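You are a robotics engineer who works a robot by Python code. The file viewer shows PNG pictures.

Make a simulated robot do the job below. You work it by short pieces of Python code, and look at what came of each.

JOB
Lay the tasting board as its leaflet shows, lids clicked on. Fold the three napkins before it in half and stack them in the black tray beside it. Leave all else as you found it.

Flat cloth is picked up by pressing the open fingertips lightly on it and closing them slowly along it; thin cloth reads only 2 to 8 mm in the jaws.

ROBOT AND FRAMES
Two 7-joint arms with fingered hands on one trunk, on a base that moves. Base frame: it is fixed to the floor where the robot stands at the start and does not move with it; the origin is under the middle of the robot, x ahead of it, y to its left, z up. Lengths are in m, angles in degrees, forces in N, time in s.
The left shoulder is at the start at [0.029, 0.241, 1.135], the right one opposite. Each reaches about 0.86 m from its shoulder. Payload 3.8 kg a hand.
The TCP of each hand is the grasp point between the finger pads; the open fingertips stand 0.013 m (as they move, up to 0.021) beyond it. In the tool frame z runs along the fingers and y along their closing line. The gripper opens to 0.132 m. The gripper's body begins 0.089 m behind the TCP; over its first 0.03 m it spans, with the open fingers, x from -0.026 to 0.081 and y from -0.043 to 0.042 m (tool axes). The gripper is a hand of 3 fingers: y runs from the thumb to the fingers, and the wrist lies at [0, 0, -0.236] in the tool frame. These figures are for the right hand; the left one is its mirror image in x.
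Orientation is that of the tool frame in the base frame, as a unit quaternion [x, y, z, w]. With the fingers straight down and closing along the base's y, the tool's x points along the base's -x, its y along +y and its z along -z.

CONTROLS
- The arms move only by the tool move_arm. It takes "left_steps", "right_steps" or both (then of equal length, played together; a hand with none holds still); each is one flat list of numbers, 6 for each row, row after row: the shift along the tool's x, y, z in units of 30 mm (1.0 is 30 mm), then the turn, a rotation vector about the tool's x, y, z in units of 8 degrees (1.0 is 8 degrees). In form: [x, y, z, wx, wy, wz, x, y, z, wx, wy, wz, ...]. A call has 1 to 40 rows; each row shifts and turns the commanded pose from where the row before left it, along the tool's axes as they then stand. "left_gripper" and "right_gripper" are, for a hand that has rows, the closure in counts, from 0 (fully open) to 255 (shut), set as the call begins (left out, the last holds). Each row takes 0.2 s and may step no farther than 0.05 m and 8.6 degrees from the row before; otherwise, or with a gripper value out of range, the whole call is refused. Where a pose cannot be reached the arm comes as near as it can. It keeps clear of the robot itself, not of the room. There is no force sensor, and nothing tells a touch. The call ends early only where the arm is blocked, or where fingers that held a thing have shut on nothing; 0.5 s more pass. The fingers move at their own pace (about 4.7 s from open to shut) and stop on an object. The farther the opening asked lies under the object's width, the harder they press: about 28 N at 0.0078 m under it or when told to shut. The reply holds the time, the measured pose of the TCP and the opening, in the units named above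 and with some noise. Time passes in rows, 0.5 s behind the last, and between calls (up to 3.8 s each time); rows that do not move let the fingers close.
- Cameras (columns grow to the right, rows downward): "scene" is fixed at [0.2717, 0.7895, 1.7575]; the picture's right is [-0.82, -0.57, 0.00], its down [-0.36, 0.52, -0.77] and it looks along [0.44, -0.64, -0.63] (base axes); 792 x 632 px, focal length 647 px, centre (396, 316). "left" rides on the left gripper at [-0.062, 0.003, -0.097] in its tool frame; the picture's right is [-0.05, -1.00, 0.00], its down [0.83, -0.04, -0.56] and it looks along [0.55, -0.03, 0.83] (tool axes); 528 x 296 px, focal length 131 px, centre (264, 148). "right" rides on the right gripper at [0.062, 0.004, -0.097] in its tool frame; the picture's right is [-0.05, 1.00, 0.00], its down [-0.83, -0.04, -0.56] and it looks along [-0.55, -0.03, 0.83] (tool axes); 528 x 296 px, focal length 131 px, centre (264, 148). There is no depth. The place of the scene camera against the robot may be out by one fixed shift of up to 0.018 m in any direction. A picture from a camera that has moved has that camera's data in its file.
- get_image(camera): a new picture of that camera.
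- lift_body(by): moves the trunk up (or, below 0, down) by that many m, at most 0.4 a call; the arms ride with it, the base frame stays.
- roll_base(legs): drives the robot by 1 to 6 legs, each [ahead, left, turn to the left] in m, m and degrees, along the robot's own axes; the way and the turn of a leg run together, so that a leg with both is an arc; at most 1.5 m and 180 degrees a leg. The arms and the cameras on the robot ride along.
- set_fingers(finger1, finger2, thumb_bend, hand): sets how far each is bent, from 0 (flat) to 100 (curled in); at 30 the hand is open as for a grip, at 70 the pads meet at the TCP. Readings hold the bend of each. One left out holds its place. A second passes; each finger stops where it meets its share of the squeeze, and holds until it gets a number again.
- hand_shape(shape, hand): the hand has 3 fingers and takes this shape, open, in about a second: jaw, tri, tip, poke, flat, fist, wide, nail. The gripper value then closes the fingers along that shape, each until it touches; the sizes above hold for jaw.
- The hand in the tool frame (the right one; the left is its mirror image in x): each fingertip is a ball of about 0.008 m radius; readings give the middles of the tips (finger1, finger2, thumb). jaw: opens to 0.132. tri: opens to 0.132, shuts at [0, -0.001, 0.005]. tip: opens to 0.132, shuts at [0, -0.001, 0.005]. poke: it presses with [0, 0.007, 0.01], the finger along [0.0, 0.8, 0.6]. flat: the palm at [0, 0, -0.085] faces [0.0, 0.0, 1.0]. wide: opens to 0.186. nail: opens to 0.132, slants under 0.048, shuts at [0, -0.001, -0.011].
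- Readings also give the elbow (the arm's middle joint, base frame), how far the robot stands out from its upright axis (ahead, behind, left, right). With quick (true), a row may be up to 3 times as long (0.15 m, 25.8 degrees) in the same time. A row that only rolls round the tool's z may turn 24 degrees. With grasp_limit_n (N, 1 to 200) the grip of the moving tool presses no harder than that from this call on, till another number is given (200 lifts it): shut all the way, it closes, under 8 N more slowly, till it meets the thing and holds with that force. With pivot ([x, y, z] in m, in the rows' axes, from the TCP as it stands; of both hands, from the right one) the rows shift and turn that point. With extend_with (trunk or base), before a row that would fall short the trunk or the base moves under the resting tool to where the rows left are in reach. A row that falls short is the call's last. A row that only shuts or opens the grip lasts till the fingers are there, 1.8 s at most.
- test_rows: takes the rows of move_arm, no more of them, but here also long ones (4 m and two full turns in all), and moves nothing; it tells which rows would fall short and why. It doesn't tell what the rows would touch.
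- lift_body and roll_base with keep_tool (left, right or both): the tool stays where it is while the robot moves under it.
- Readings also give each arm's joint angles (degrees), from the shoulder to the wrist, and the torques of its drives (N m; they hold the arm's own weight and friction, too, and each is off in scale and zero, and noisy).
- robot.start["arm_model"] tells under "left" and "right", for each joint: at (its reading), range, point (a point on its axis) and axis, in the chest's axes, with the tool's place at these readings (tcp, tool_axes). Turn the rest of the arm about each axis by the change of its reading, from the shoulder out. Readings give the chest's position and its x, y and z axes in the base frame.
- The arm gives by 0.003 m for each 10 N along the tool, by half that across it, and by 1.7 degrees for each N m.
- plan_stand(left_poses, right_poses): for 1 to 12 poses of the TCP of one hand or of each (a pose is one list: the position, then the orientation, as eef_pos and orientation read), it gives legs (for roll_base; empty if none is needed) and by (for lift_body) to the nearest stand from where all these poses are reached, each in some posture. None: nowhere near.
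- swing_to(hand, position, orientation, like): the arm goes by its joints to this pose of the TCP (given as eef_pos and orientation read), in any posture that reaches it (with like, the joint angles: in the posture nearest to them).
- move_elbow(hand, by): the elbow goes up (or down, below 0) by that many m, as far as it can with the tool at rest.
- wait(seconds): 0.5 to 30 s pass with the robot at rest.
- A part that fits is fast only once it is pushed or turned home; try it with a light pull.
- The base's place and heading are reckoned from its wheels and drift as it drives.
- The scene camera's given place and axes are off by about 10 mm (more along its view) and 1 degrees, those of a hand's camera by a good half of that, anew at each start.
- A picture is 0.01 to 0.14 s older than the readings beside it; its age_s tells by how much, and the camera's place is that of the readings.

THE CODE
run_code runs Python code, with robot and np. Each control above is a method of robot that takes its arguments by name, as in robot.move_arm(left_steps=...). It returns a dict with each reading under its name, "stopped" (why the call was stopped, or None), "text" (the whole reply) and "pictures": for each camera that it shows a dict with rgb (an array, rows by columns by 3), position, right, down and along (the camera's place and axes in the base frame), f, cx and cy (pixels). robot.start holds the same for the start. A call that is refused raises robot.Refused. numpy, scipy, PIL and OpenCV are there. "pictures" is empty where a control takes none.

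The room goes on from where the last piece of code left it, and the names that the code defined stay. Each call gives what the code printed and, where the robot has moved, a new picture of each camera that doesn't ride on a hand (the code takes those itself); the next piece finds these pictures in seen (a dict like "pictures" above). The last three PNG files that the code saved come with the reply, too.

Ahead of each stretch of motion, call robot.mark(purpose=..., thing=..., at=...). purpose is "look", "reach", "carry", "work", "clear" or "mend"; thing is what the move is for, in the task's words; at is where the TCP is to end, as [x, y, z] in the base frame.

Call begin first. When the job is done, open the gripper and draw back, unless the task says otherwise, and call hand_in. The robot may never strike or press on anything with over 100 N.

Request:
begin()

```text
The code runs in /workdir/runs/start0.
time: 0.0
left_eef_pos: [0.2696, 0.3471, 1.1295]
left_orientation: [-0.004, 1.0, 0.0, -0.001]
left_opening: 0.132
left_shape: jaw
left_bend: [30.0, 30.0, 30.0]
left_fingertips: [[-0.0116, 0.0742, 0.005], [0.012, 0.0736, 0.0049], [0.0004, -0.0752, 0.0036]]
left_joint angles: [-50.2, 106.6, 109.8, 122.6, -53.1, 111.4, -38.6]
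left_joint torques: [3.07, 2.17, 3.51, -2.37, 0.04, -0.04, -0.03]
left_elbow: [0.081, 0.5419, 1.241]
right_eef_pos: [0.3691, 0.0505, 1.0926]
right_orientation: [0.005, 1.0, -0.003, 0.0]
right_opening: 0.132
right_shape: jaw
right_bend: [30.0, 30.0, 30.0]
right_fingertips: [[0.0115, 0.0734, 0.0051], [-0.0124, 0.0743, 0.0046], [0.0, -0.0752, 0.0034]]
right_joint angles: [131.1, 36.0, -69.9, 97.7, 115.3, -96.5, 4.1]
right_joint torques: [15.93, 4.34, 3.35, -3.02, -0.07, 0.4, -0.42]
right_elbow: [0.36, -0.2442, 1.284]
trunk travel left (down, up): [-0.426, 0.055]
robot x, y, heading: [-0.002, -0.0004, 0.1]
stands out: [0.44, 0.28, 0.61, 0.31]
chest position: [0.0226, 0.0001, 1.1297]
chest axes: [[0.9408, 0.0, -0.339], [0.0, 1.0, 0.0], [0.339, 0.0, 0.9408]]
at 0 s; pictures: scene
```

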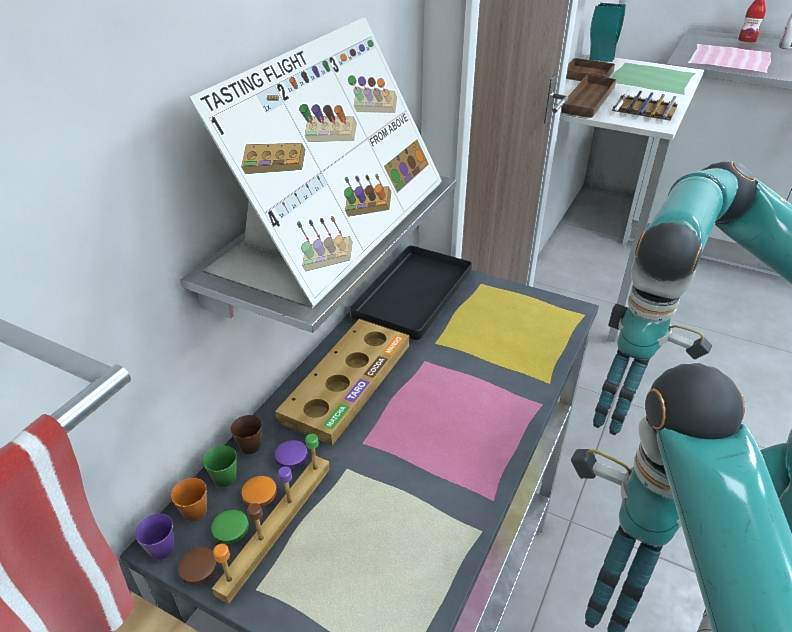

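```python
from PIL import Image
import cv2, json
print(robot.start.keys())
print(robot.start['arm_model'])
p=robot.start['pictures']['scene']
print({k:v for k,v in p.items() if k!='rgb'})
im=Image.fromarray(p['rgb'])
im.save('s0.png')
im.crop((180,10,460,320)).resize((1120,1240),Image.LANCZOS).save('leaf.png')
L=robot.get_image(camera='left');R=robot.get_image(camera='right')
print(L['text'])
for r in (L,R):
    for k,q in r['pictures'].items(): print(k,{k:v for k,v in q.items() if k!='rgb'})
a=np.vstack([L['pictures']['left']['rgb'],R['pictures']['right']['rgb']])
Image.fromarray(a).resize((1056,1184),Image.LANCZOS).save('hands.png')
im.crop((110,300,430,620)).resize((1280,1280),Image.LANCZOS).save('parts.png')
```

```text
dict_keys(['stopped', 'text', 'time', 'left_eef_pos', 'left_orientation', 'left_opening', 'left_shape', 'left_bend', 'left_fingertips', 'left_joint angles', 'left_joint torques', 'left_elbow', 'right_eef_pos', 'right_orientation', 'right_opening', 'right_shape', 'right_bend', 'right_fingertips', 'right_joint angles', 'right_joint torques', 'right_elbow', 'trunk travel left (down, up)', 'robot x, y, heading', 'stands out', 'chest position', 'chest axes', 'pictures', 'arm_model'])
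{'left': {'at': [-50.15, 106.64, 109.79, 122.56, -53.1, 111.37, -38.59], 'range': [[-66.0, 170.0], [-23.0, 147.0], [-147.0, 147.0], [2.0, 144.0], [-164.0, 164.0], [-115.0, 115.0], [-172.0, 172.0]], 'point': [[0.02, 0.1739, 0.0], [0.0043, 0.2407, 0.007], [0.0036, 0.3333, 0.035], [0.0169, 0.542, 0.1248], [0.0657, 0.4931, 0.1967], [0.1528, 0.3469, 0.3062], [0.1713, 0.3469, 0.2545]], 'axis': [[0.0, -0.9553, -0.2955], [0.6408, 0.2269, -0.7335], [0.0074, -0.9571, -0.2896], [0.8628, 0.1525, -0.482], [-0.43, 0.7227, -0.5411], [0.7306, 0.6307, 0.2617], [-0.3372, 0.0, 0.9414]], 'slides': [False, False, False, False, False, False, False], 'tcp': [0.2324, 0.3469, 0.0837], 'tool_axes': [[-0.9414, -0.0089, -0.3372], [-0.0084, 1.0, -0.0029], [0.3372, 0.0, -0.9414]]}, 'right': {'at': [131.1, 36.04, -69.87, 97.72, 115.34, -96.5, 4.05], 'range': [[-66.0, 170.0], [-23.0, 147.0], [-147.0, 147.0], [2.0, 144.0], [-164.0, 164.0], [-115.0, 115.0], [-172.0, 172.0]], 'point': [[0.02, -0.1739, 0.0], [0.0354, -0.2329, 0.0323], [0.1043, -0.245, 0.099], [0.2654, -0.244, 0.2599], [0.2774, -0.1493, 0.2886], [0.2585, 0.0515, 0.305], [0.2771, 0.0513, 0.2533]], 'axis': [[0.0, -0.9553, 0.2955], [0.6574, -0.2227, -0.7199], [0.7132, -0.1248, 0.6898], [-0.701, -0.1236, 0.7024], [-0.0935, 0.9923, 0.0814], [0.939, 0.0607, 0.3385], [0.3394, -0.005, -0.9406]], 'slides': [False, False, False, False, False, False, False], 'tcp': [0.3387, 0.0504, 0.0827], 'tool_axes': [[-0.9406, 0.01, -0.3394], [0.0111, 0.9999, -0.0013], [0.3394, -0.005, -0.9406]]}}
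{'position': array([0.2717, 0.7895, 1.7575]), 'right': array([-0.8232, -0.5677,  0.    ]), 'down': array([-0.3595,  0.5213, -0.774 ]), 'along': array([ 0.4394, -0.6372, -0.6332]), 'f': 646.7, 'cx': 396.0, 'cy': 316.0, 'age_s': 0.093}
taken
left {'position': array([0.3327, 0.3505, 1.2267]), 'right': array([ 6.090e-02, -9.982e-01, -6.000e-04]), 'down': array([-0.8286, -0.0509,  0.5575]), 'along': array([-0.5566, -0.0334, -0.8302]), 'f': 131.2, 'cx': 264.0, 'cy': 148.0, 'age_s': 0.026}
right {'position': array([0.3071, 0.0551, 1.1915]), 'right': array([ 0.0619,  0.9981, -0.0047]), 'down': array([ 0.8304, -0.0488,  0.5551]), 'along': array([ 0.5538, -0.0383, -0.8318]), 'f': 131.2, 'cx': 264.0, 'cy': 148.0, 'age_s': 0.014}
at 0 s; pictures: leaf.png, hands.png, parts.png
```

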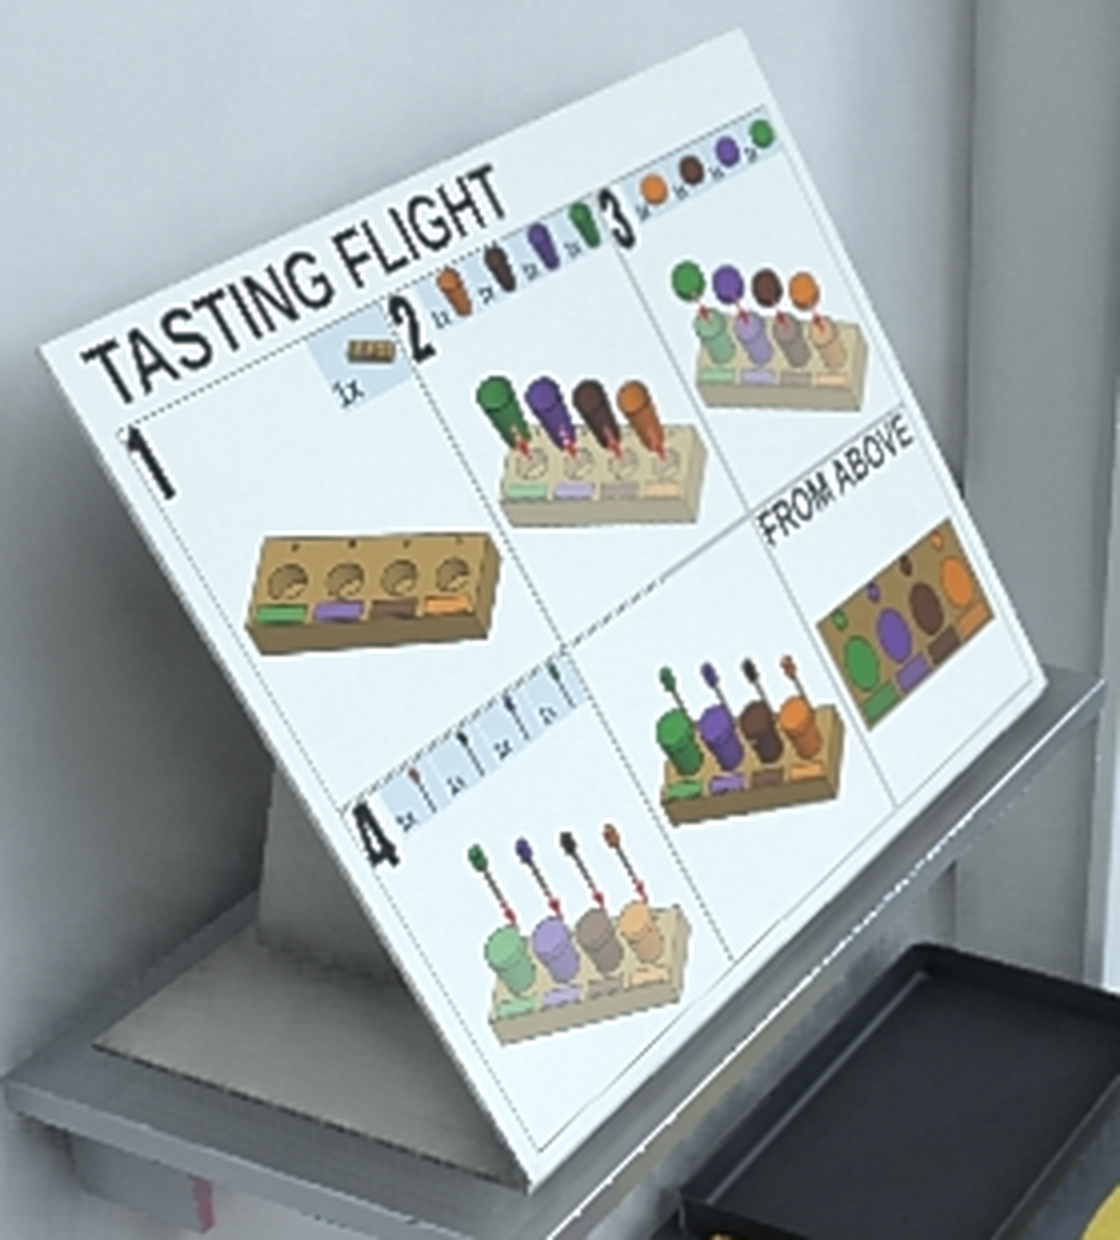

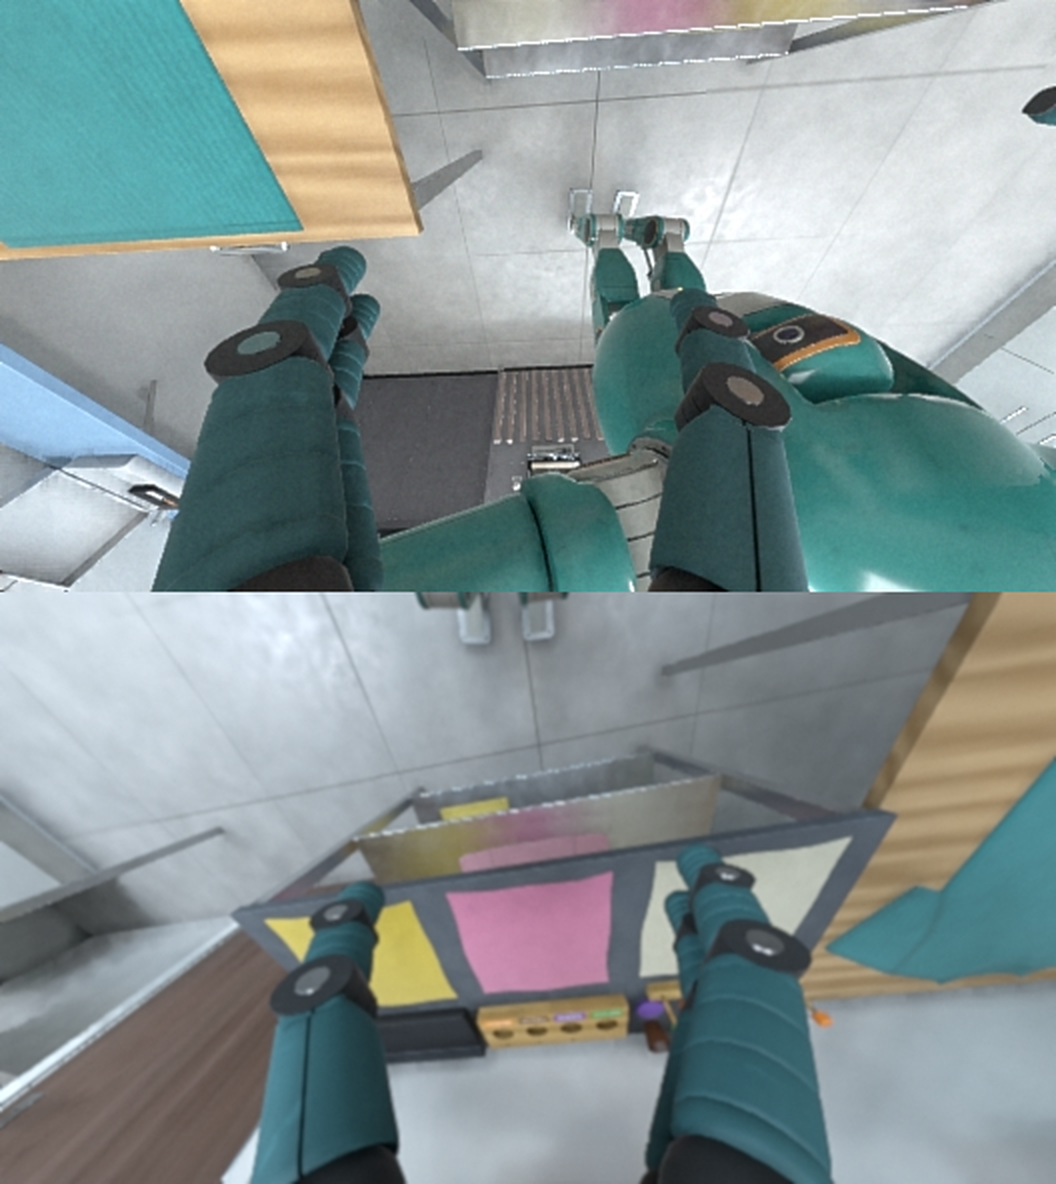

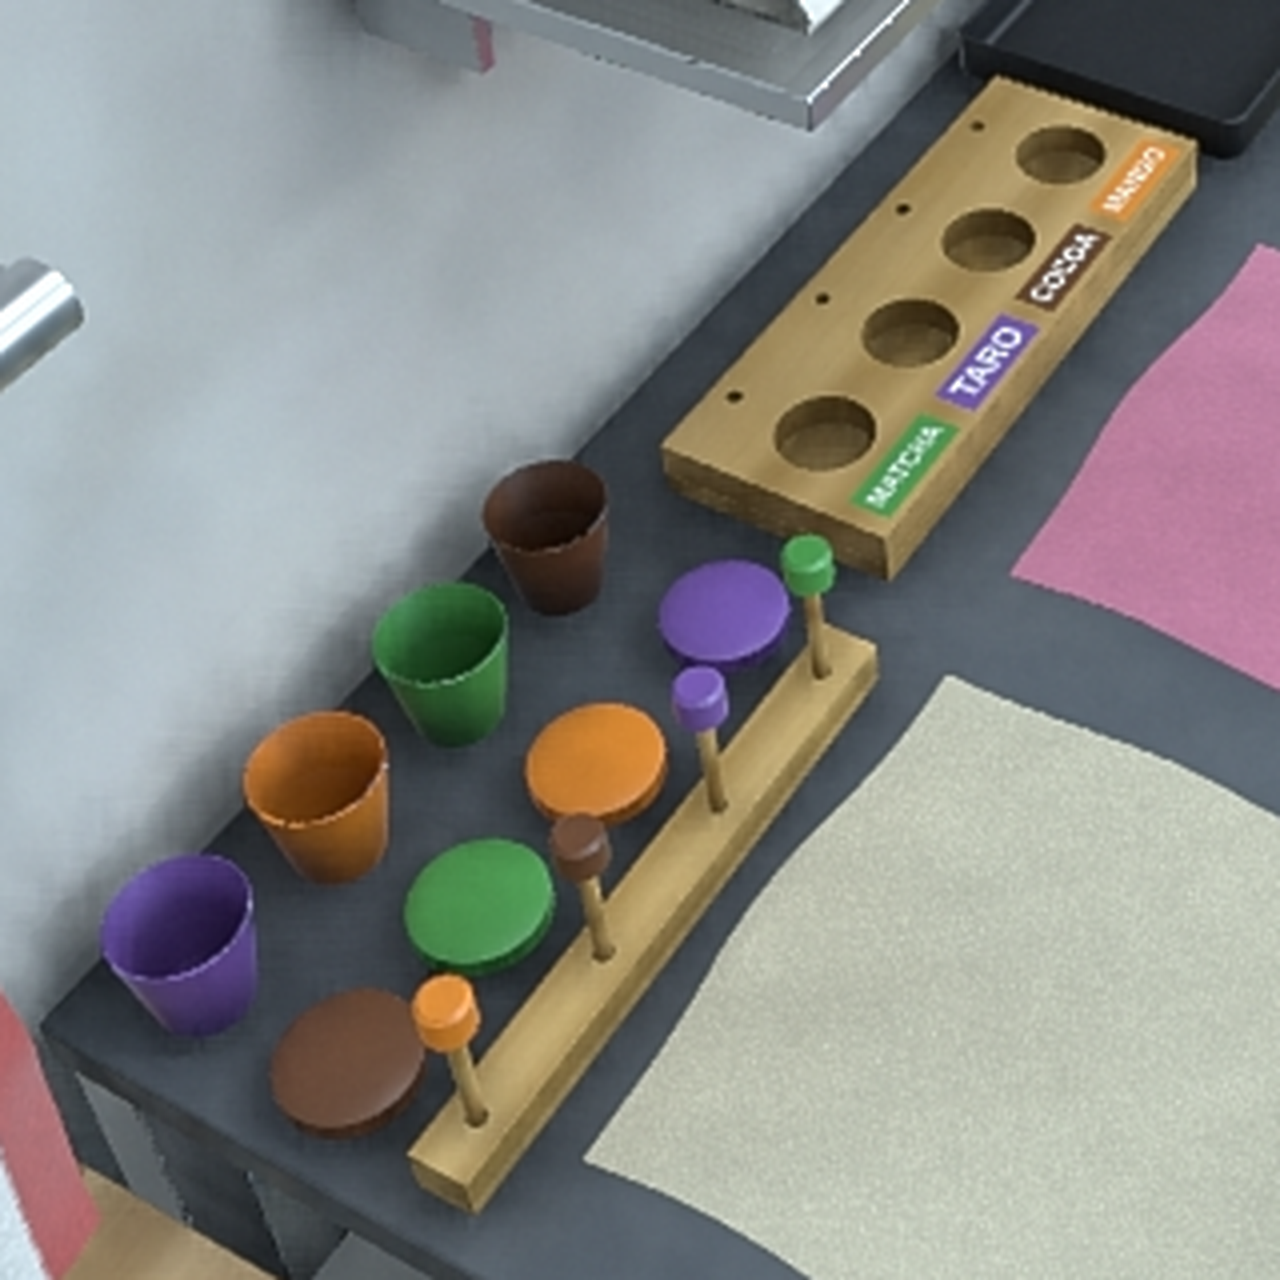

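```python
from scipy.spatial.transform import Rotation as Rot
np.set_printoptions(precision=4,suppress=True,linewidth=150)
def grab(cam,n=6):
    ps=[robot.get_image(camera=cam)['pictures'][cam] for _ in range(n)]
    q=dict(ps[-1]); q['rgb']=np.mean([p['rgb'] for p in ps],0).round().astype(np.uint8)
    for k in ('position','right','down','along'): q[k]=np.mean([p[k] for p in ps],0)
    return q
def ray(c,u,v):
    d=c['along']+c['right']*(u-c['cx'])/c['f']+c['down']*(v-c['cy'])/c['f']
    return np.array(c['position']),d/np.linalg.norm(d)
def onz(c,u,v,z):
    o,d=ray(c,u,v); return o+d*(z-o[2])/d[2]
def proj(c,P):
    d=np.array(P)-c['position']; z=d@c['along']
    return np.stack([c['cx']+c['f']*(d@c['right'])/z,c['cy']+c['f']*(d@c['down'])/z],-1)
def tri(*obs):
    A=np.zeros((3,3));b=np.zeros(3);rs=[ray(*o) for o in obs]
    for o,d in rs:
        M=np.eye(3)-np.outer(d,d);A+=M;b+=M@o
    P=np.linalg.solve(A,b)
    return P,[round(float(np.linalg.norm(np.cross(P-o,d))),4) for o,d in rs]
def crop(c,box,s,name,pts=None,grid=10):
    rgb=c['rgb'] if isinstance(c,dict) else c
    x0,y0,x1,y1=box
    a=np.array(Image.fromarray(rgb).crop(box).resize((int((x1-x0)*s),int((y1-y0)*s)),Image.BICUBIC))
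    if grid:
        for x in range((x0//grid+1)*grid,x1,grid):
            X=int((x-x0+.5)*s); cv2.line(a,(X,0),(X,8),(255,0,0),1)
            if x%(2*grid)==0: cv2.putText(a,str(x),(X-12,20),0,.4,(255,0,0),1)
        for y in range((y0//grid+1)*grid,y1,grid):
            Y=int((y-y0+.5)*s); cv2.line(a,(0,Y),(8,Y),(255,0,0),1)
            if y%(2*grid)==0: cv2.putText(a,str(y),(10,Y+4),0,.4,(255,0,0),1)
    if pts is not None:
        for u,v in pts:
            cv2.circle(a,(int(round((u-x0+.5)*s*16)),int(round((v-y0+.5)*s*16))),20,(255,0,0),-1,cv2.LINE_AA,4)
    Image.fromarray(a).save(name)
    return a
S0=grab('scene',10);R0=grab('right',10);L0=grab('left',4)
for a,b in [((542,404),(223.5,150.5)),((494,499),(305.5,139.5)),((363,443),(304.5,195.5)),((425,362),(242,200)),((598,306),(117,159))]:
    print(tri((S0,*a),(R0,*b)))
crop(R0,(100,90,460,250),4,'a.png')
crop(S0,(330,220,630,520),4,'b.png')
```

```text
(array([ 0.5352, -0.088 ,  0.8359]), [0.0103, 0.0103])
(array([0.5068, 0.1684, 0.8442]), [0.0072, 0.0072])
(array([0.758 , 0.1939, 0.8513]), [0.0131, 0.0131])
(array([ 0.7839, -0.0605,  0.8429]), [0.015, 0.015])
(array([ 0.5454, -0.4303,  0.8511]), [0.0122, 0.0122])
at 0 s; pictures: a.png, b.png
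```

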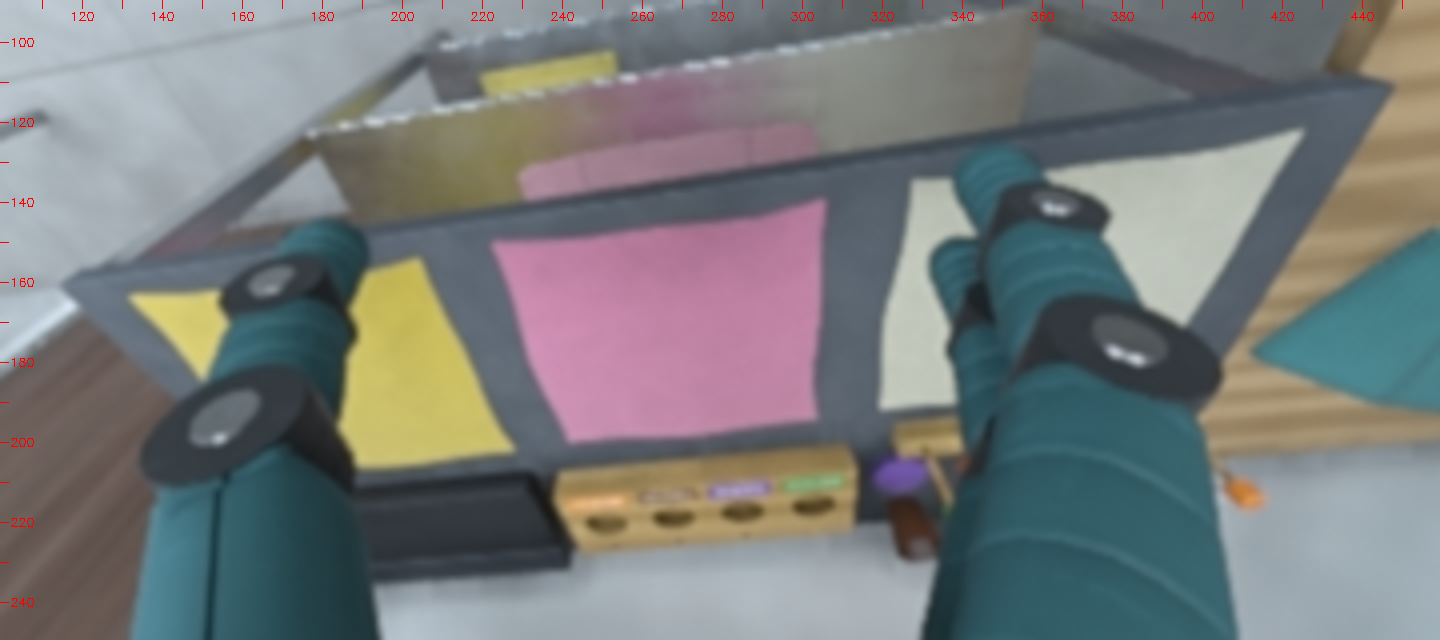

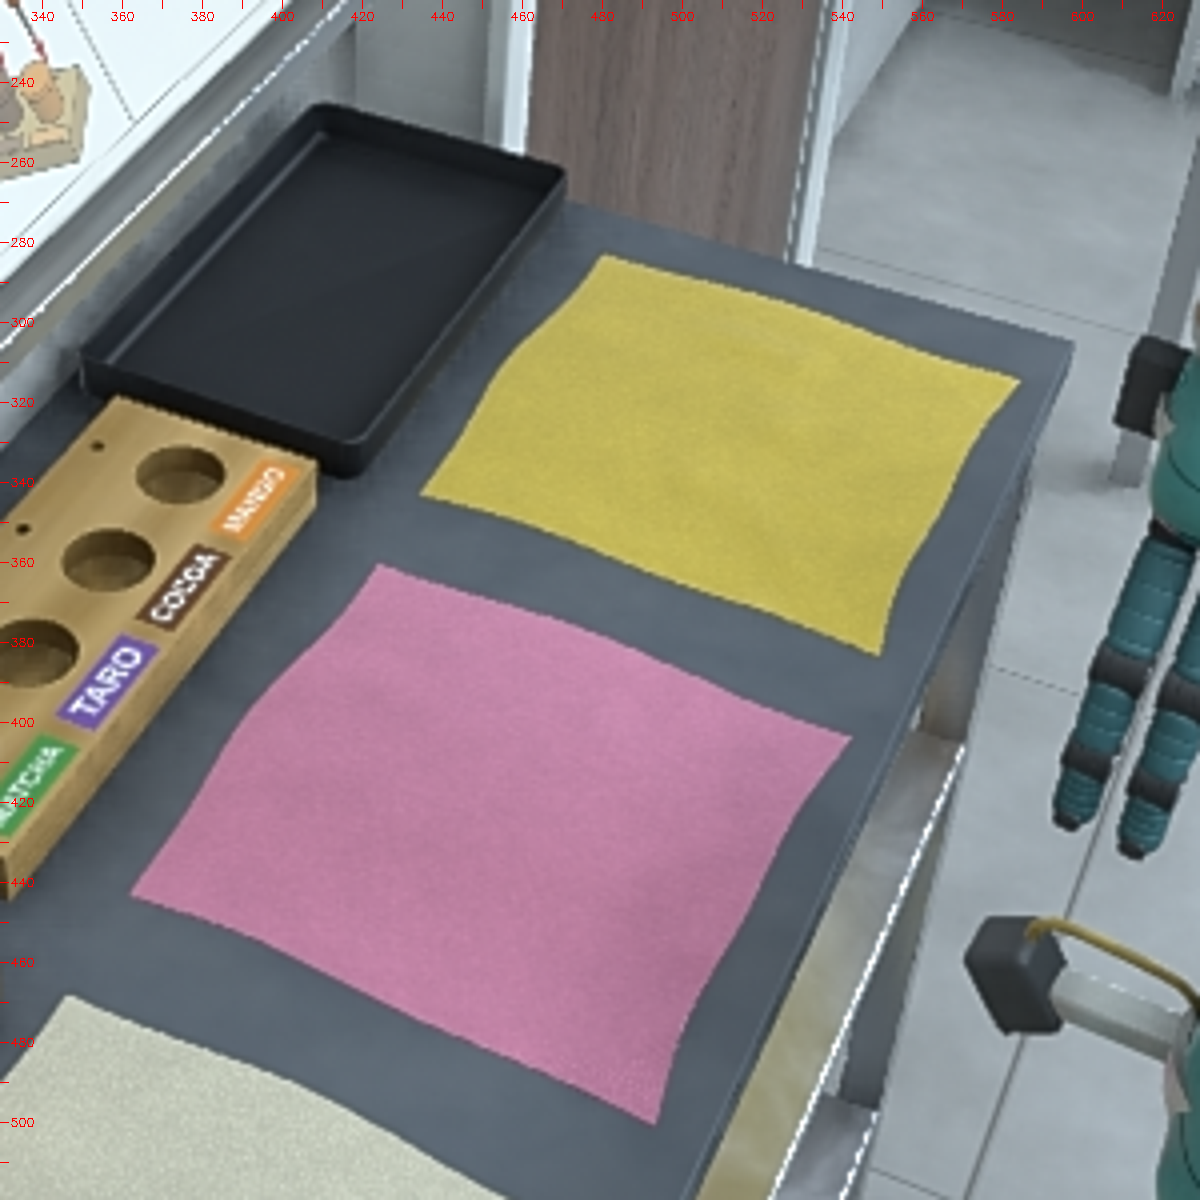

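```python
ZT=0.845
def pr(n,u,v,z): print(n,onz(S0,u,v,z))
for n,u,v,z in [('tab NR',598,305,0),('tab FL',120.5,556.5,0),('cream FR',346,469,0),('cream FL',256,590,0),('cream NR',481,532,0),
 ('yel FR',480,283.5,0),('yel NR',584,314.5,0),('yel NL',549.5,383,0),('yel FL',434.5,343,0),
 ('pink FR',424,360.5,0),('pink NR',542,404,0),('pink NL',493.5,500,0),('pink FL',362,443,0),
 ('tray FR',409,245,.025),('tray NR',472,262,.025),('tray NL',419,332,.025),('tray FL',349,309,.025),
 ('board FR',359,318.5,.028),('board NR',409,335,.028),('board NL',331.5,433,.028),('board FL',275.5,411.5,.028),('board NL bot',332,444,0),
 ('h matcha',316,408,.028),('h taro',337.5,383,.028),('h cocoa',357,360,.028),('h mango',375,338.5,.028),
 ('p matcha',293.5,399,.028),('p mango',354,331,.028),
 ('cup brown',246,426.5,.055),('cup green',220,459,.055),('cup orange',189,492,.055),('cup purple',154.5,529,.055),
 ('lid purple',290.5,452,.012),('lid orange',259,490,.012),('lid green',229.5,526,.012),('lid brown',197,564.5,.012),
 ('pick green',315,468.5,.02),('pick purple',289.5,501.5,.02),('pick brown',260.5,538.5,.02),('pick orange',229,579,.02)]:
    pr(n,u,v,ZT+z)
def Rq(q): return Rot.from_quat(q).as_matrix()
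st=robot.start
pts=[]
for h in ('left','right'):
    Rm=Rq(st[h+'_orientation']);P=np.array(st[h+'_eef_pos'])
    T=np.array(st[h+'_fingertips'])@Rm.T+P
    pts+=list(proj(S0,T))
    if h=='right': pR=proj(R0,T)
    else: pL=proj(L0,T)
crop(S0,(560,380,680,632),5,'a.png',pts)
crop(R0,(100,90,460,250),4,'b.png',pR)
crop(L0,(100,90,460,250),4,'c.png',pL)
```

```text
tab NR [ 0.5489 -0.4223  0.845 ]
tab FL [0.922  0.5899 0.845 ]
cream FR [0.7389 0.2641 0.845 ]
cream FL [0.7134 0.5109 0.845 ]
cream NR [0.4877 0.2393 0.845 ]
yel FR [ 0.8099 -0.3423  0.845 ]
yel NR [ 0.5621 -0.3716  0.845 ]
yel NL [ 0.5362 -0.1288  0.845 ]
yel FL [ 0.7864 -0.1007  0.845 ]
pink FR [ 0.7755 -0.0425  0.845 ]
pink NR [ 0.5245 -0.0685  0.845 ]
pink NL [0.4995 0.1753 0.845 ]
pink FL [0.7506 0.2027 0.845 ]
tray FR [ 1.0201 -0.3532  0.87  ]
tray NR [ 0.8534 -0.3772  0.87  ]
tray NL [ 0.8176 -0.0873  0.87  ]
tray FL [ 0.9863 -0.065   0.87  ]
board FR [ 0.9461 -0.0484  0.873 ]
board NR [ 0.8277 -0.0645  0.873 ]
board NL [0.7938 0.2333 0.873 ]
board FL [0.9103 0.2518 0.873 ]
board NL bot [0.7935 0.235  0.845 ]
h matcha [0.8549 0.2031 0.873 ]
h taro [0.8626 0.1301 0.873 ]
h cocoa [0.8708 0.0576 0.873 ]
h mango [ 0.8795 -0.0153  0.873 ]
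p matcha [0.9041 0.2095 0.873 ]
p mango [ 0.9299 -0.0095  0.873 ]
cup brown [0.909 0.323 0.9  ]
cup green [0.8942 0.3978 0.9   ]
cup orange [0.8865 0.4708 0.9   ]
cup purple [0.8784 0.5447 0.9   ]
lid purple [0.8352 0.2974 0.857 ]
lid orange [0.825  0.3864 0.857 ]
lid green [0.816  0.4619 0.857 ]
lid brown [0.8083 0.5358 0.857 ]
pick green [0.7725 0.3046 0.865 ]
pick purple [0.7641 0.3781 0.865 ]
pick brown [0.7561 0.4532 0.865 ]
pick orange [0.7479 0.5272 0.865 ]
at 0 s; pictures: a.png, b.png, c.png
```

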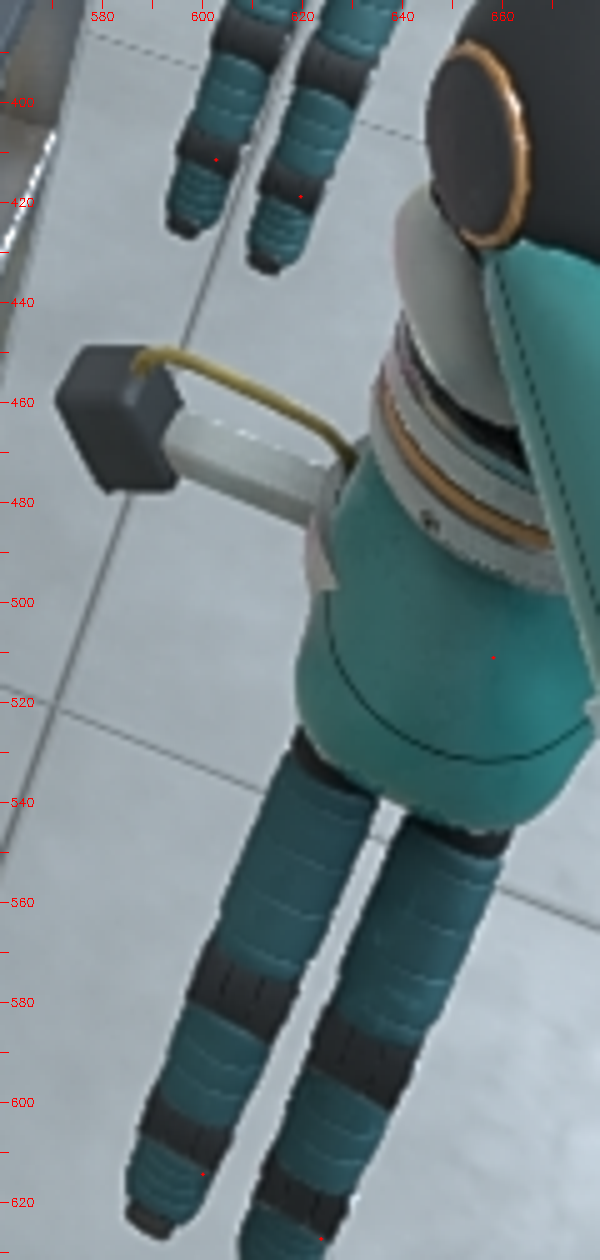

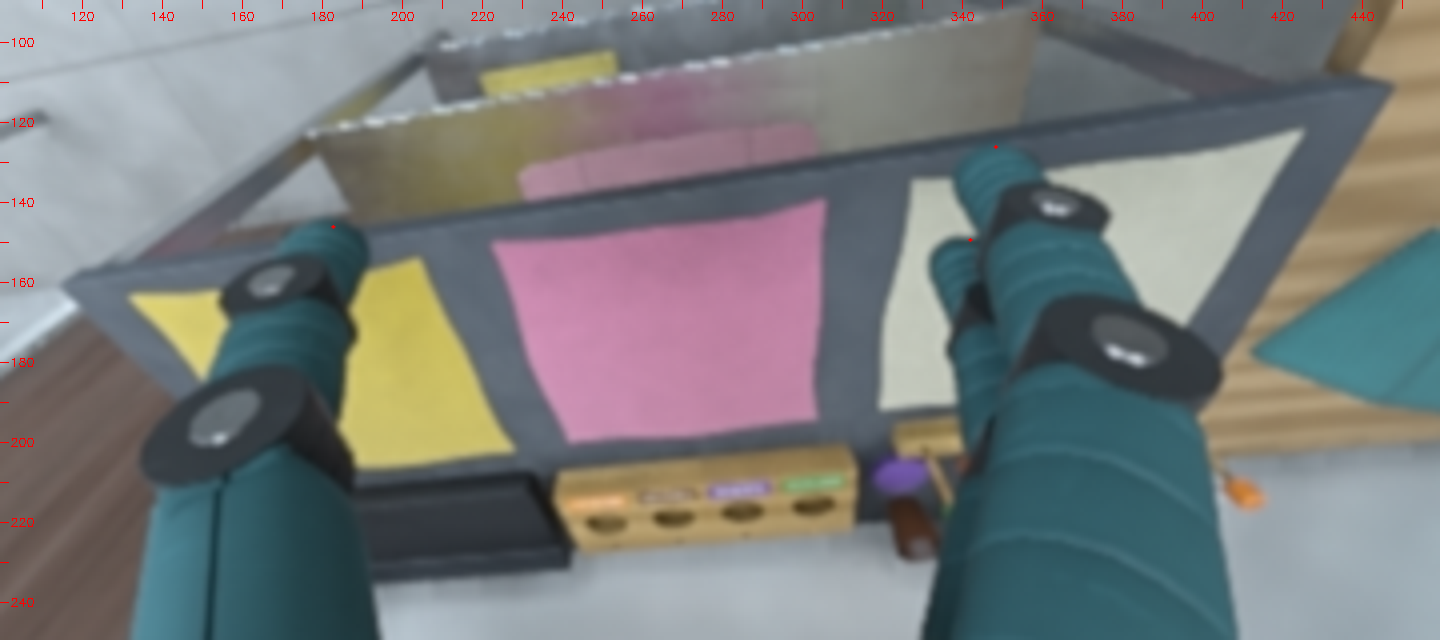

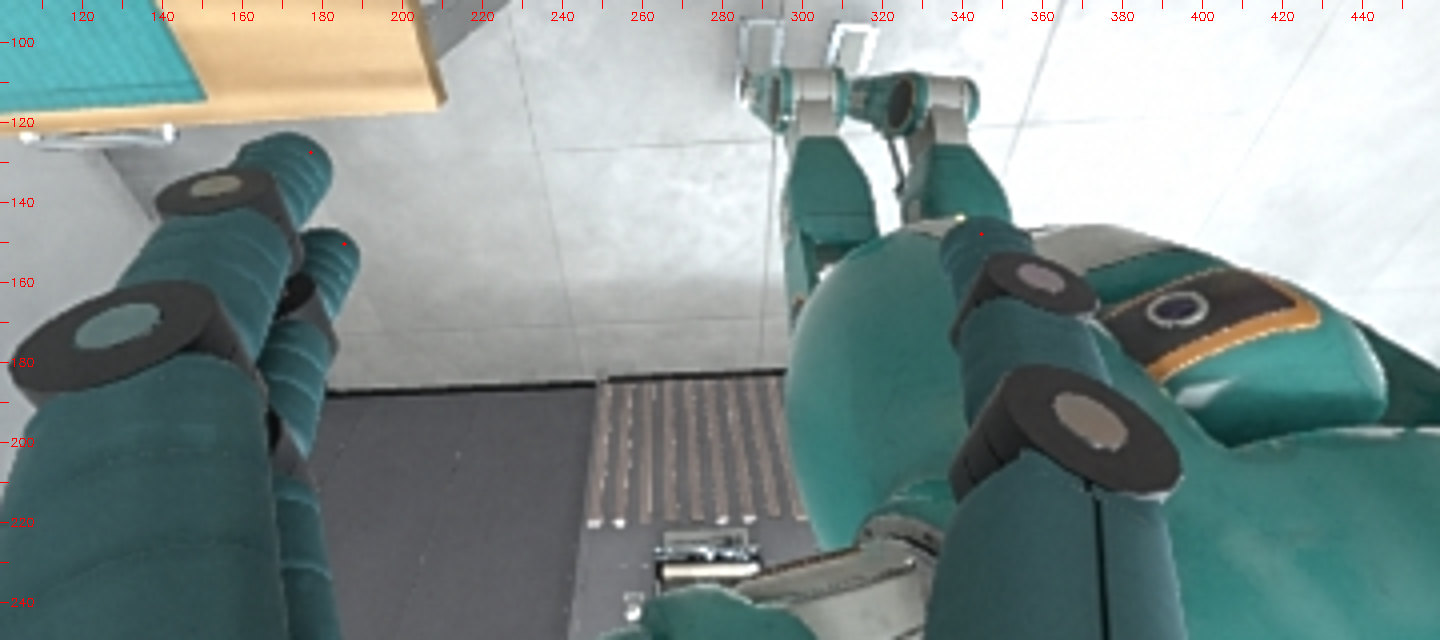

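```python
crop(S0,(150,130,520,400),3.6,'a.png')
crop(R0,(0,100,528,296),2.8,'b.png')
crop(S0,(0,290,300,632),3.6,'c.png')
th=np.radians(6.3);U=np.array([np.cos(th),np.sin(th),0]);V=np.array([-np.sin(th),np.cos(th),0])
for z in (1.05,1.1,1.15,1.2,1.25):
    print(z,[ (round(onz(S0,u,v,z)@U,3),round(onz(S0,u,v,z)@V,3)) for u,v in [(181,283),(312.5,325),(455,178)]])
for z in (1.1,1.2,1.3,1.4):
    print(z,[ (round(onz(S0,u,v,z)@U,3),round(onz(S0,u,v,z)@V,3)) for u,v in [(0,328),(120,376),(50,425)]])
down=[0,1,0,0]
print(robot.plan_stand(left_poses=[[0.88,0.545,0.89]+down,[0.88,-0.015,0.91]+down,[0.93,-0.01,0.94]+down,[0.75,0.52,0.92]+down]))
```

```text
1.05 [(np.float64(1.161), np.float64(0.097)), (np.float64(0.88), np.float64(0.082)), (np.float64(0.887), np.float64(-0.521))]
1.1 [(np.float64(1.104), np.float64(0.143)), (np.float64(0.843), np.float64(0.129)), (np.float64(0.849), np.float64(-0.43))]
1.15 [(np.float64(1.047), np.float64(0.19)), (np.float64(0.806), np.float64(0.177)), (np.float64(0.812), np.float64(-0.34))]
1.2 [(np.float64(0.99), np.float64(0.236)), (np.float64(0.769), np.float64(0.225)), (np.float64(0.774), np.float64(-0.25))]
1.25 [(np.float64(0.934), np.float64(0.283)), (np.float64(0.732), np.float64(0.272)), (np.float64(0.737), np.float64(-0.16))]
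1.1 [(np.float64(1.271), np.float64(0.368)), (np.float64(1.023), np.float64(0.356)), (np.float64(1.035), np.float64(0.467))]
1.2 [(np.float64(1.132), np.float64(0.427)), (np.float64(0.922), np.float64(0.417)), (np.float64(0.931), np.float64(0.511))]
1.3 [(np.float64(0.993), np.float64(0.486)), (np.float64(0.821), np.float64(0.477)), (np.float64(0.828), np.float64(0.555))]
1.4 [(np.float64(0.854), np.float64(0.545)), (np.float64(0.719), np.float64(0.538)), (np.float64(0.725), np.float64(0.599))]
{'stopped': None, 'text': 'legs: [[0.375, 0.0, 0.0], [0.0, 0.0, -15.0]]\nby: 0.0', 'legs': [[0.375, 0.0, 0.0], [0.0, 0.0, -15.0]], 'by': 0.0, 'pictures': {}}
at 0 s; pictures: scene, a.png, b.png, c.png
```

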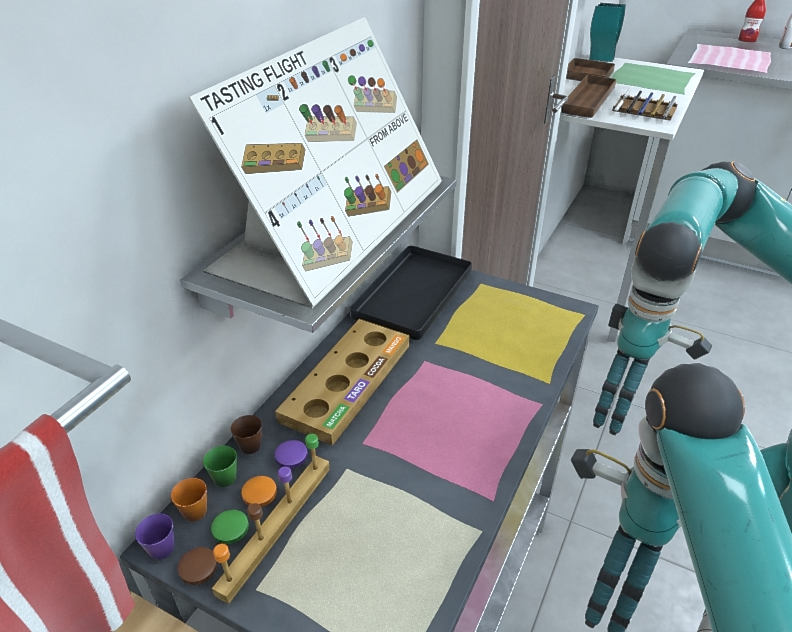

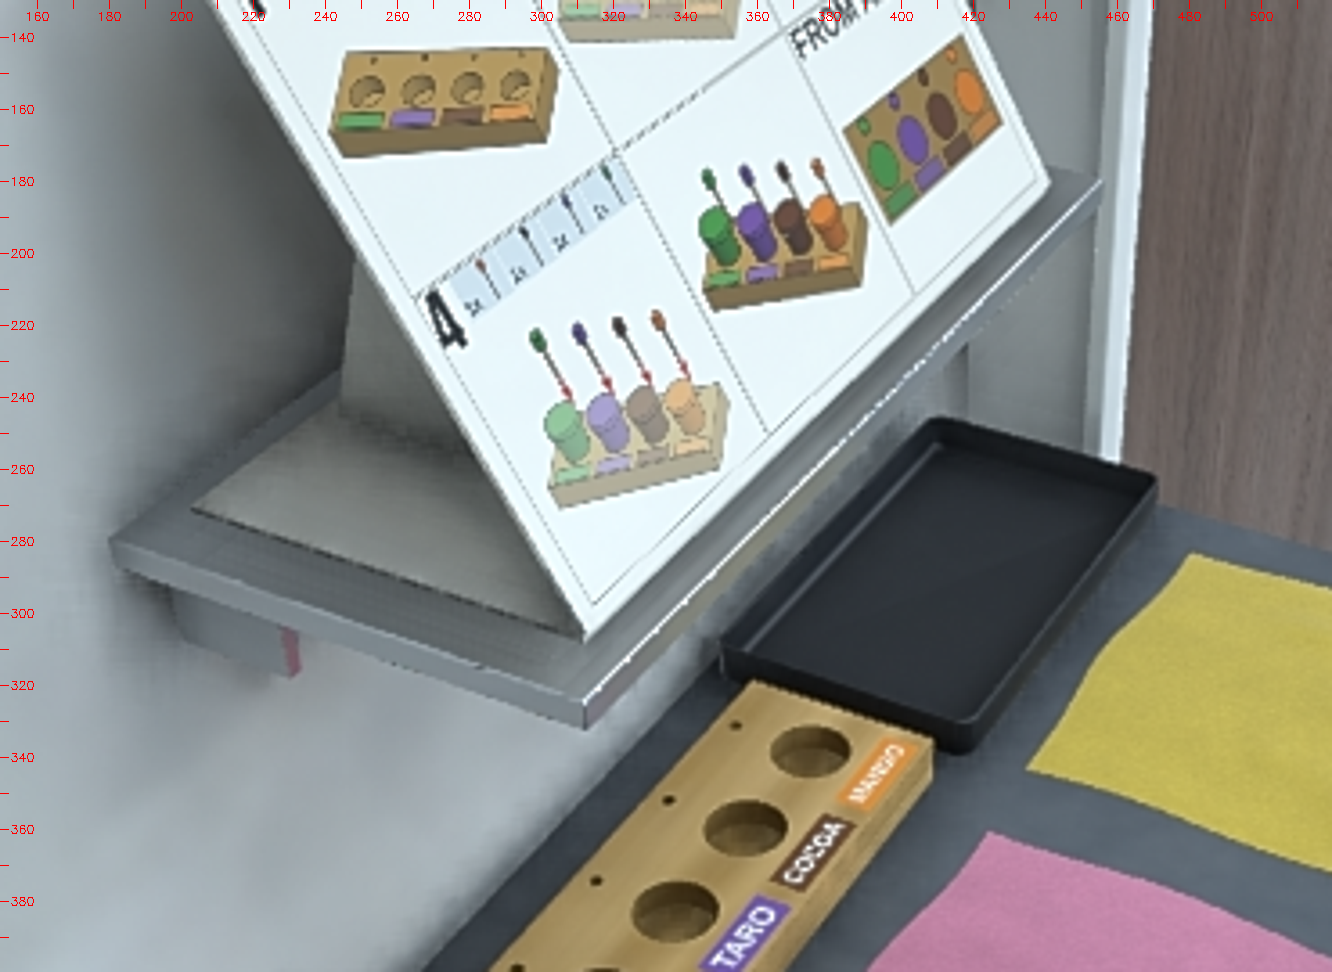

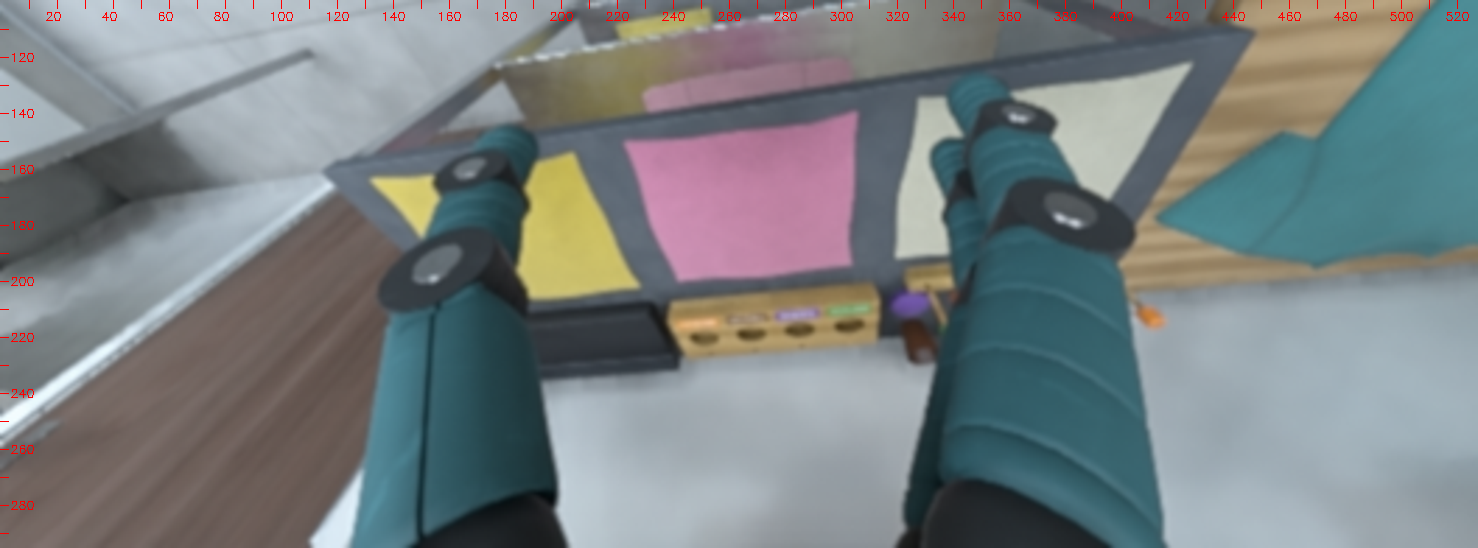

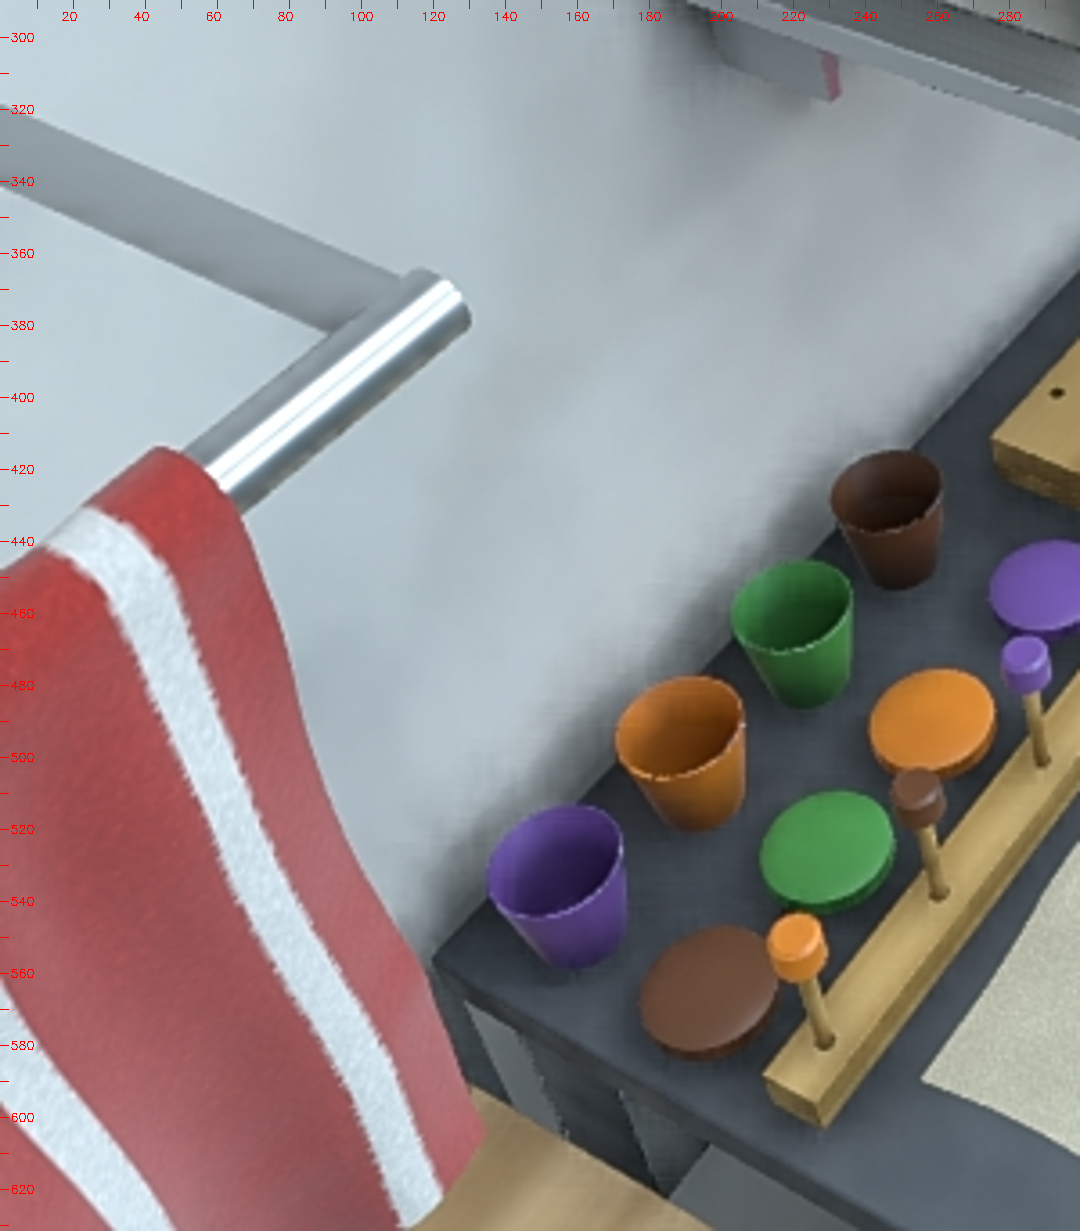

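```python
from scipy.optimize import least_squares
from scipy.interpolate import CubicSpline, PchipInterpolator
RD=Rq([0,1,0,0])
def Rz(a): return Rot.from_euler('z',a,degrees=True).as_matrix()
def Ry(a): return Rot.from_euler('y',a,degrees=True).as_matrix()
def Rx(a): return Rot.from_euler('x',a,degrees=True).as_matrix()
TH=6.3
def W(u,v,z): return Rz(TH)@np.array([u,v,z],float)
def T(P): return np.asarray(P)@Rz(TH)
def ori(az,tilt,roll=0): return Rz(TH+az)@Ry(-tilt)@RD@Rz(roll)
def quat(R): return [float(x) for x in Rot.from_matrix(R).as_quat()]
last=dict(robot.start)
def meas(h,r=None):
    r=r or last; return np.array(r[h+'_eef_pos'],float),Rq(r[h+'_orientation'])
cmd={'left':(np.array([0.2696,0.3471,1.1295]),meas('left')[1]),'right':meas('right')}
def ang(A,B): return np.degrees(Rot.from_matrix(A.T@B).magnitude())
def path(start,wps,v=0.04,w=7.0,n=None,blend=0.03):
    """smooth path through waypoints (corners rounded), eased; v m/row, w deg/row"""
    K=[start]+list(wps)
    seg=[max(np.linalg.norm(b[0]-a[0]),ang(a[1],b[1])/w*v,1e-6) for a,b in zip(K,K[1:])]
    s=np.r_[0,np.cumsum(seg)]
    Q=[Rot.from_matrix(k[1]).as_quat() for k in K]
    for i in range(1,len(Q)):
        if Q[i]@Q[i-1]<0: Q[i]=-Q[i]
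    X=np.array([np.r_[k[0],q] for k,q in zip(K,Q)])
    def lin(t): return np.array([np.interp(t,s,X[:,j]) for j in range(7)])
    def at(t):
        for i in range(1,len(K)-1):
            b=min(blend,seg[i-1]/2,seg[i]/2)
            if abs(t-s[i])<b:
                a=(t-s[i]+b)/(2*b); return (1-a)**2*lin(s[i]-b)+2*a*(1-a)*X[i]+a*a*lin(s[i]+b)
        return lin(t)
    if n is None: n=max(1,int(np.ceil(s[-1]/v+(1.5 if s[-1]>v*1.2 else 0))))
    wt=np.ones(n)
    if n>=4: wt[0]=wt[-1]=.45; wt[1]=wt[-2]=.85
    ts=np.cumsum(wt)/wt.sum()*s[-1]
    return [(x[:3],Rq(x[3:]/np.linalg.norm(x[3:]))) for x in map(at,ts)]
def torows(start,poses):
    p,R=start;out=[]
    for q,S in poses:
        out+=list(R.T@(q-p)/0.03)+list(np.degrees(Rot.from_matrix(R.T@S).as_rotvec())/8);p,R=q,S
    return [round(float(x),5) for x in out]
def show(r,hs=('left','right')):
    print('t',r['time'],'stopped:',r['stopped'])
    for h in hs:
        p,R=meas(h,r); print(h,'uvz',T(p),'err mm',(T(p-cmd[h][0])*1000).round(1),'deg %.2f'%ang(R,cmd[h][1]),'open',r[h+'_opening'],'bend',r[h+'_bend'],'\n   q',r[h+'_joint angles'],'elbow',T(r[h+'_elbow']).round(3))
def play(left=None,right=None,lg=None,rg=None,test=False,**kw):
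    global last
    a={};P={'left':left,'right':right}
    n=max(len(x) for x in P.values() if x)
    for h,x in P.items():
        if x: P[h]=x=list(x)+[x[-1]]*(n-len(x)); a[h+'_steps']=torows(cmd[h],x)
    if test:
        r=robot.test_rows(**a); print(n,'rows:',r['text']); return r
    if lg is not None:a['left_gripper']=int(lg)
    if rg is not None:a['right_gripper']=int(rg)
    r=robot.move_arm(**a,**kw); last=r
    for h,x in P.items():
        if x: cmd[h]=x[-1]
    show(r,[h for h in P if P[h]])
    if r['stopped']: print(r['text'])
    return r
AM=robot.start['arm_model']
def fk(h,q,chest):
    m=AM[h];R=np.eye(3);t=np.zeros(3);pts=[]
    for i in range(7):
        a=np.array(m['axis'][i]);a=a/np.linalg.norm(a);p=np.array(m['point'][i]);pts.append(R@p+t)
        Ri=Rot.from_rotvec(a*np.radians(q[i]-m['at'][i])).as_matrix()
        t=t+R@(p-Ri@p);R=R@Ri
    cp,cR=chest
    return cR@(R@np.array(m['tcp'])+t)+cp, cR@R@np.array(m['tool_axes']).T, np.array(pts)@cR.T+cp
def chest_of(r): return np.array(r['chest position']),np.array(r['chest axes']).T
print(fk('left',AM['left']['at'],chest_of(last)))
# ready poses, still at the start stand
Lr=(np.array([0.44,0.25,1.03]),Rz(-TH)@ori(0,40))
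Rr=(np.array([0.36,-0.27,1.06]),Rz(-TH)@ori(0,25))
pr_=path(cmd['right'],[Rr]); pl_=path(cmd['left'],[Lr],n=len(pr_))
play(pl_,pr_,test=True)
```

```text
(array([0.2696, 0.347 , 1.1297]), array([[-1.    , -0.0089, -0.0019],
       [-0.0089,  1.    ,  0.    ],
       [ 0.0019,  0.0001, -1.    ]]), array([[0.0414, 0.174 , 1.1229],
       [0.029 , 0.2408, 1.1348],
       [0.0379, 0.3334, 1.1614],
       [0.0808, 0.5421, 1.2414],
       [0.1511, 0.4932, 1.2925],
       [0.2702, 0.347 , 1.366 ],
       [0.27  , 0.347 , 1.3111]]))
10 rows: every row is in reach
left fingertips at the last pose, as now bent (base frame): [[0.452, 0.324, 1.034], [0.434, 0.324, 1.018], [0.443, 0.175, 1.027]]
right fingertips at the last pose, as now bent (base frame): [[0.351, -0.196, 1.05], [0.373, -0.196, 1.06], [0.362, -0.345, 1.056]]
at 0 s; pictures: scene
```

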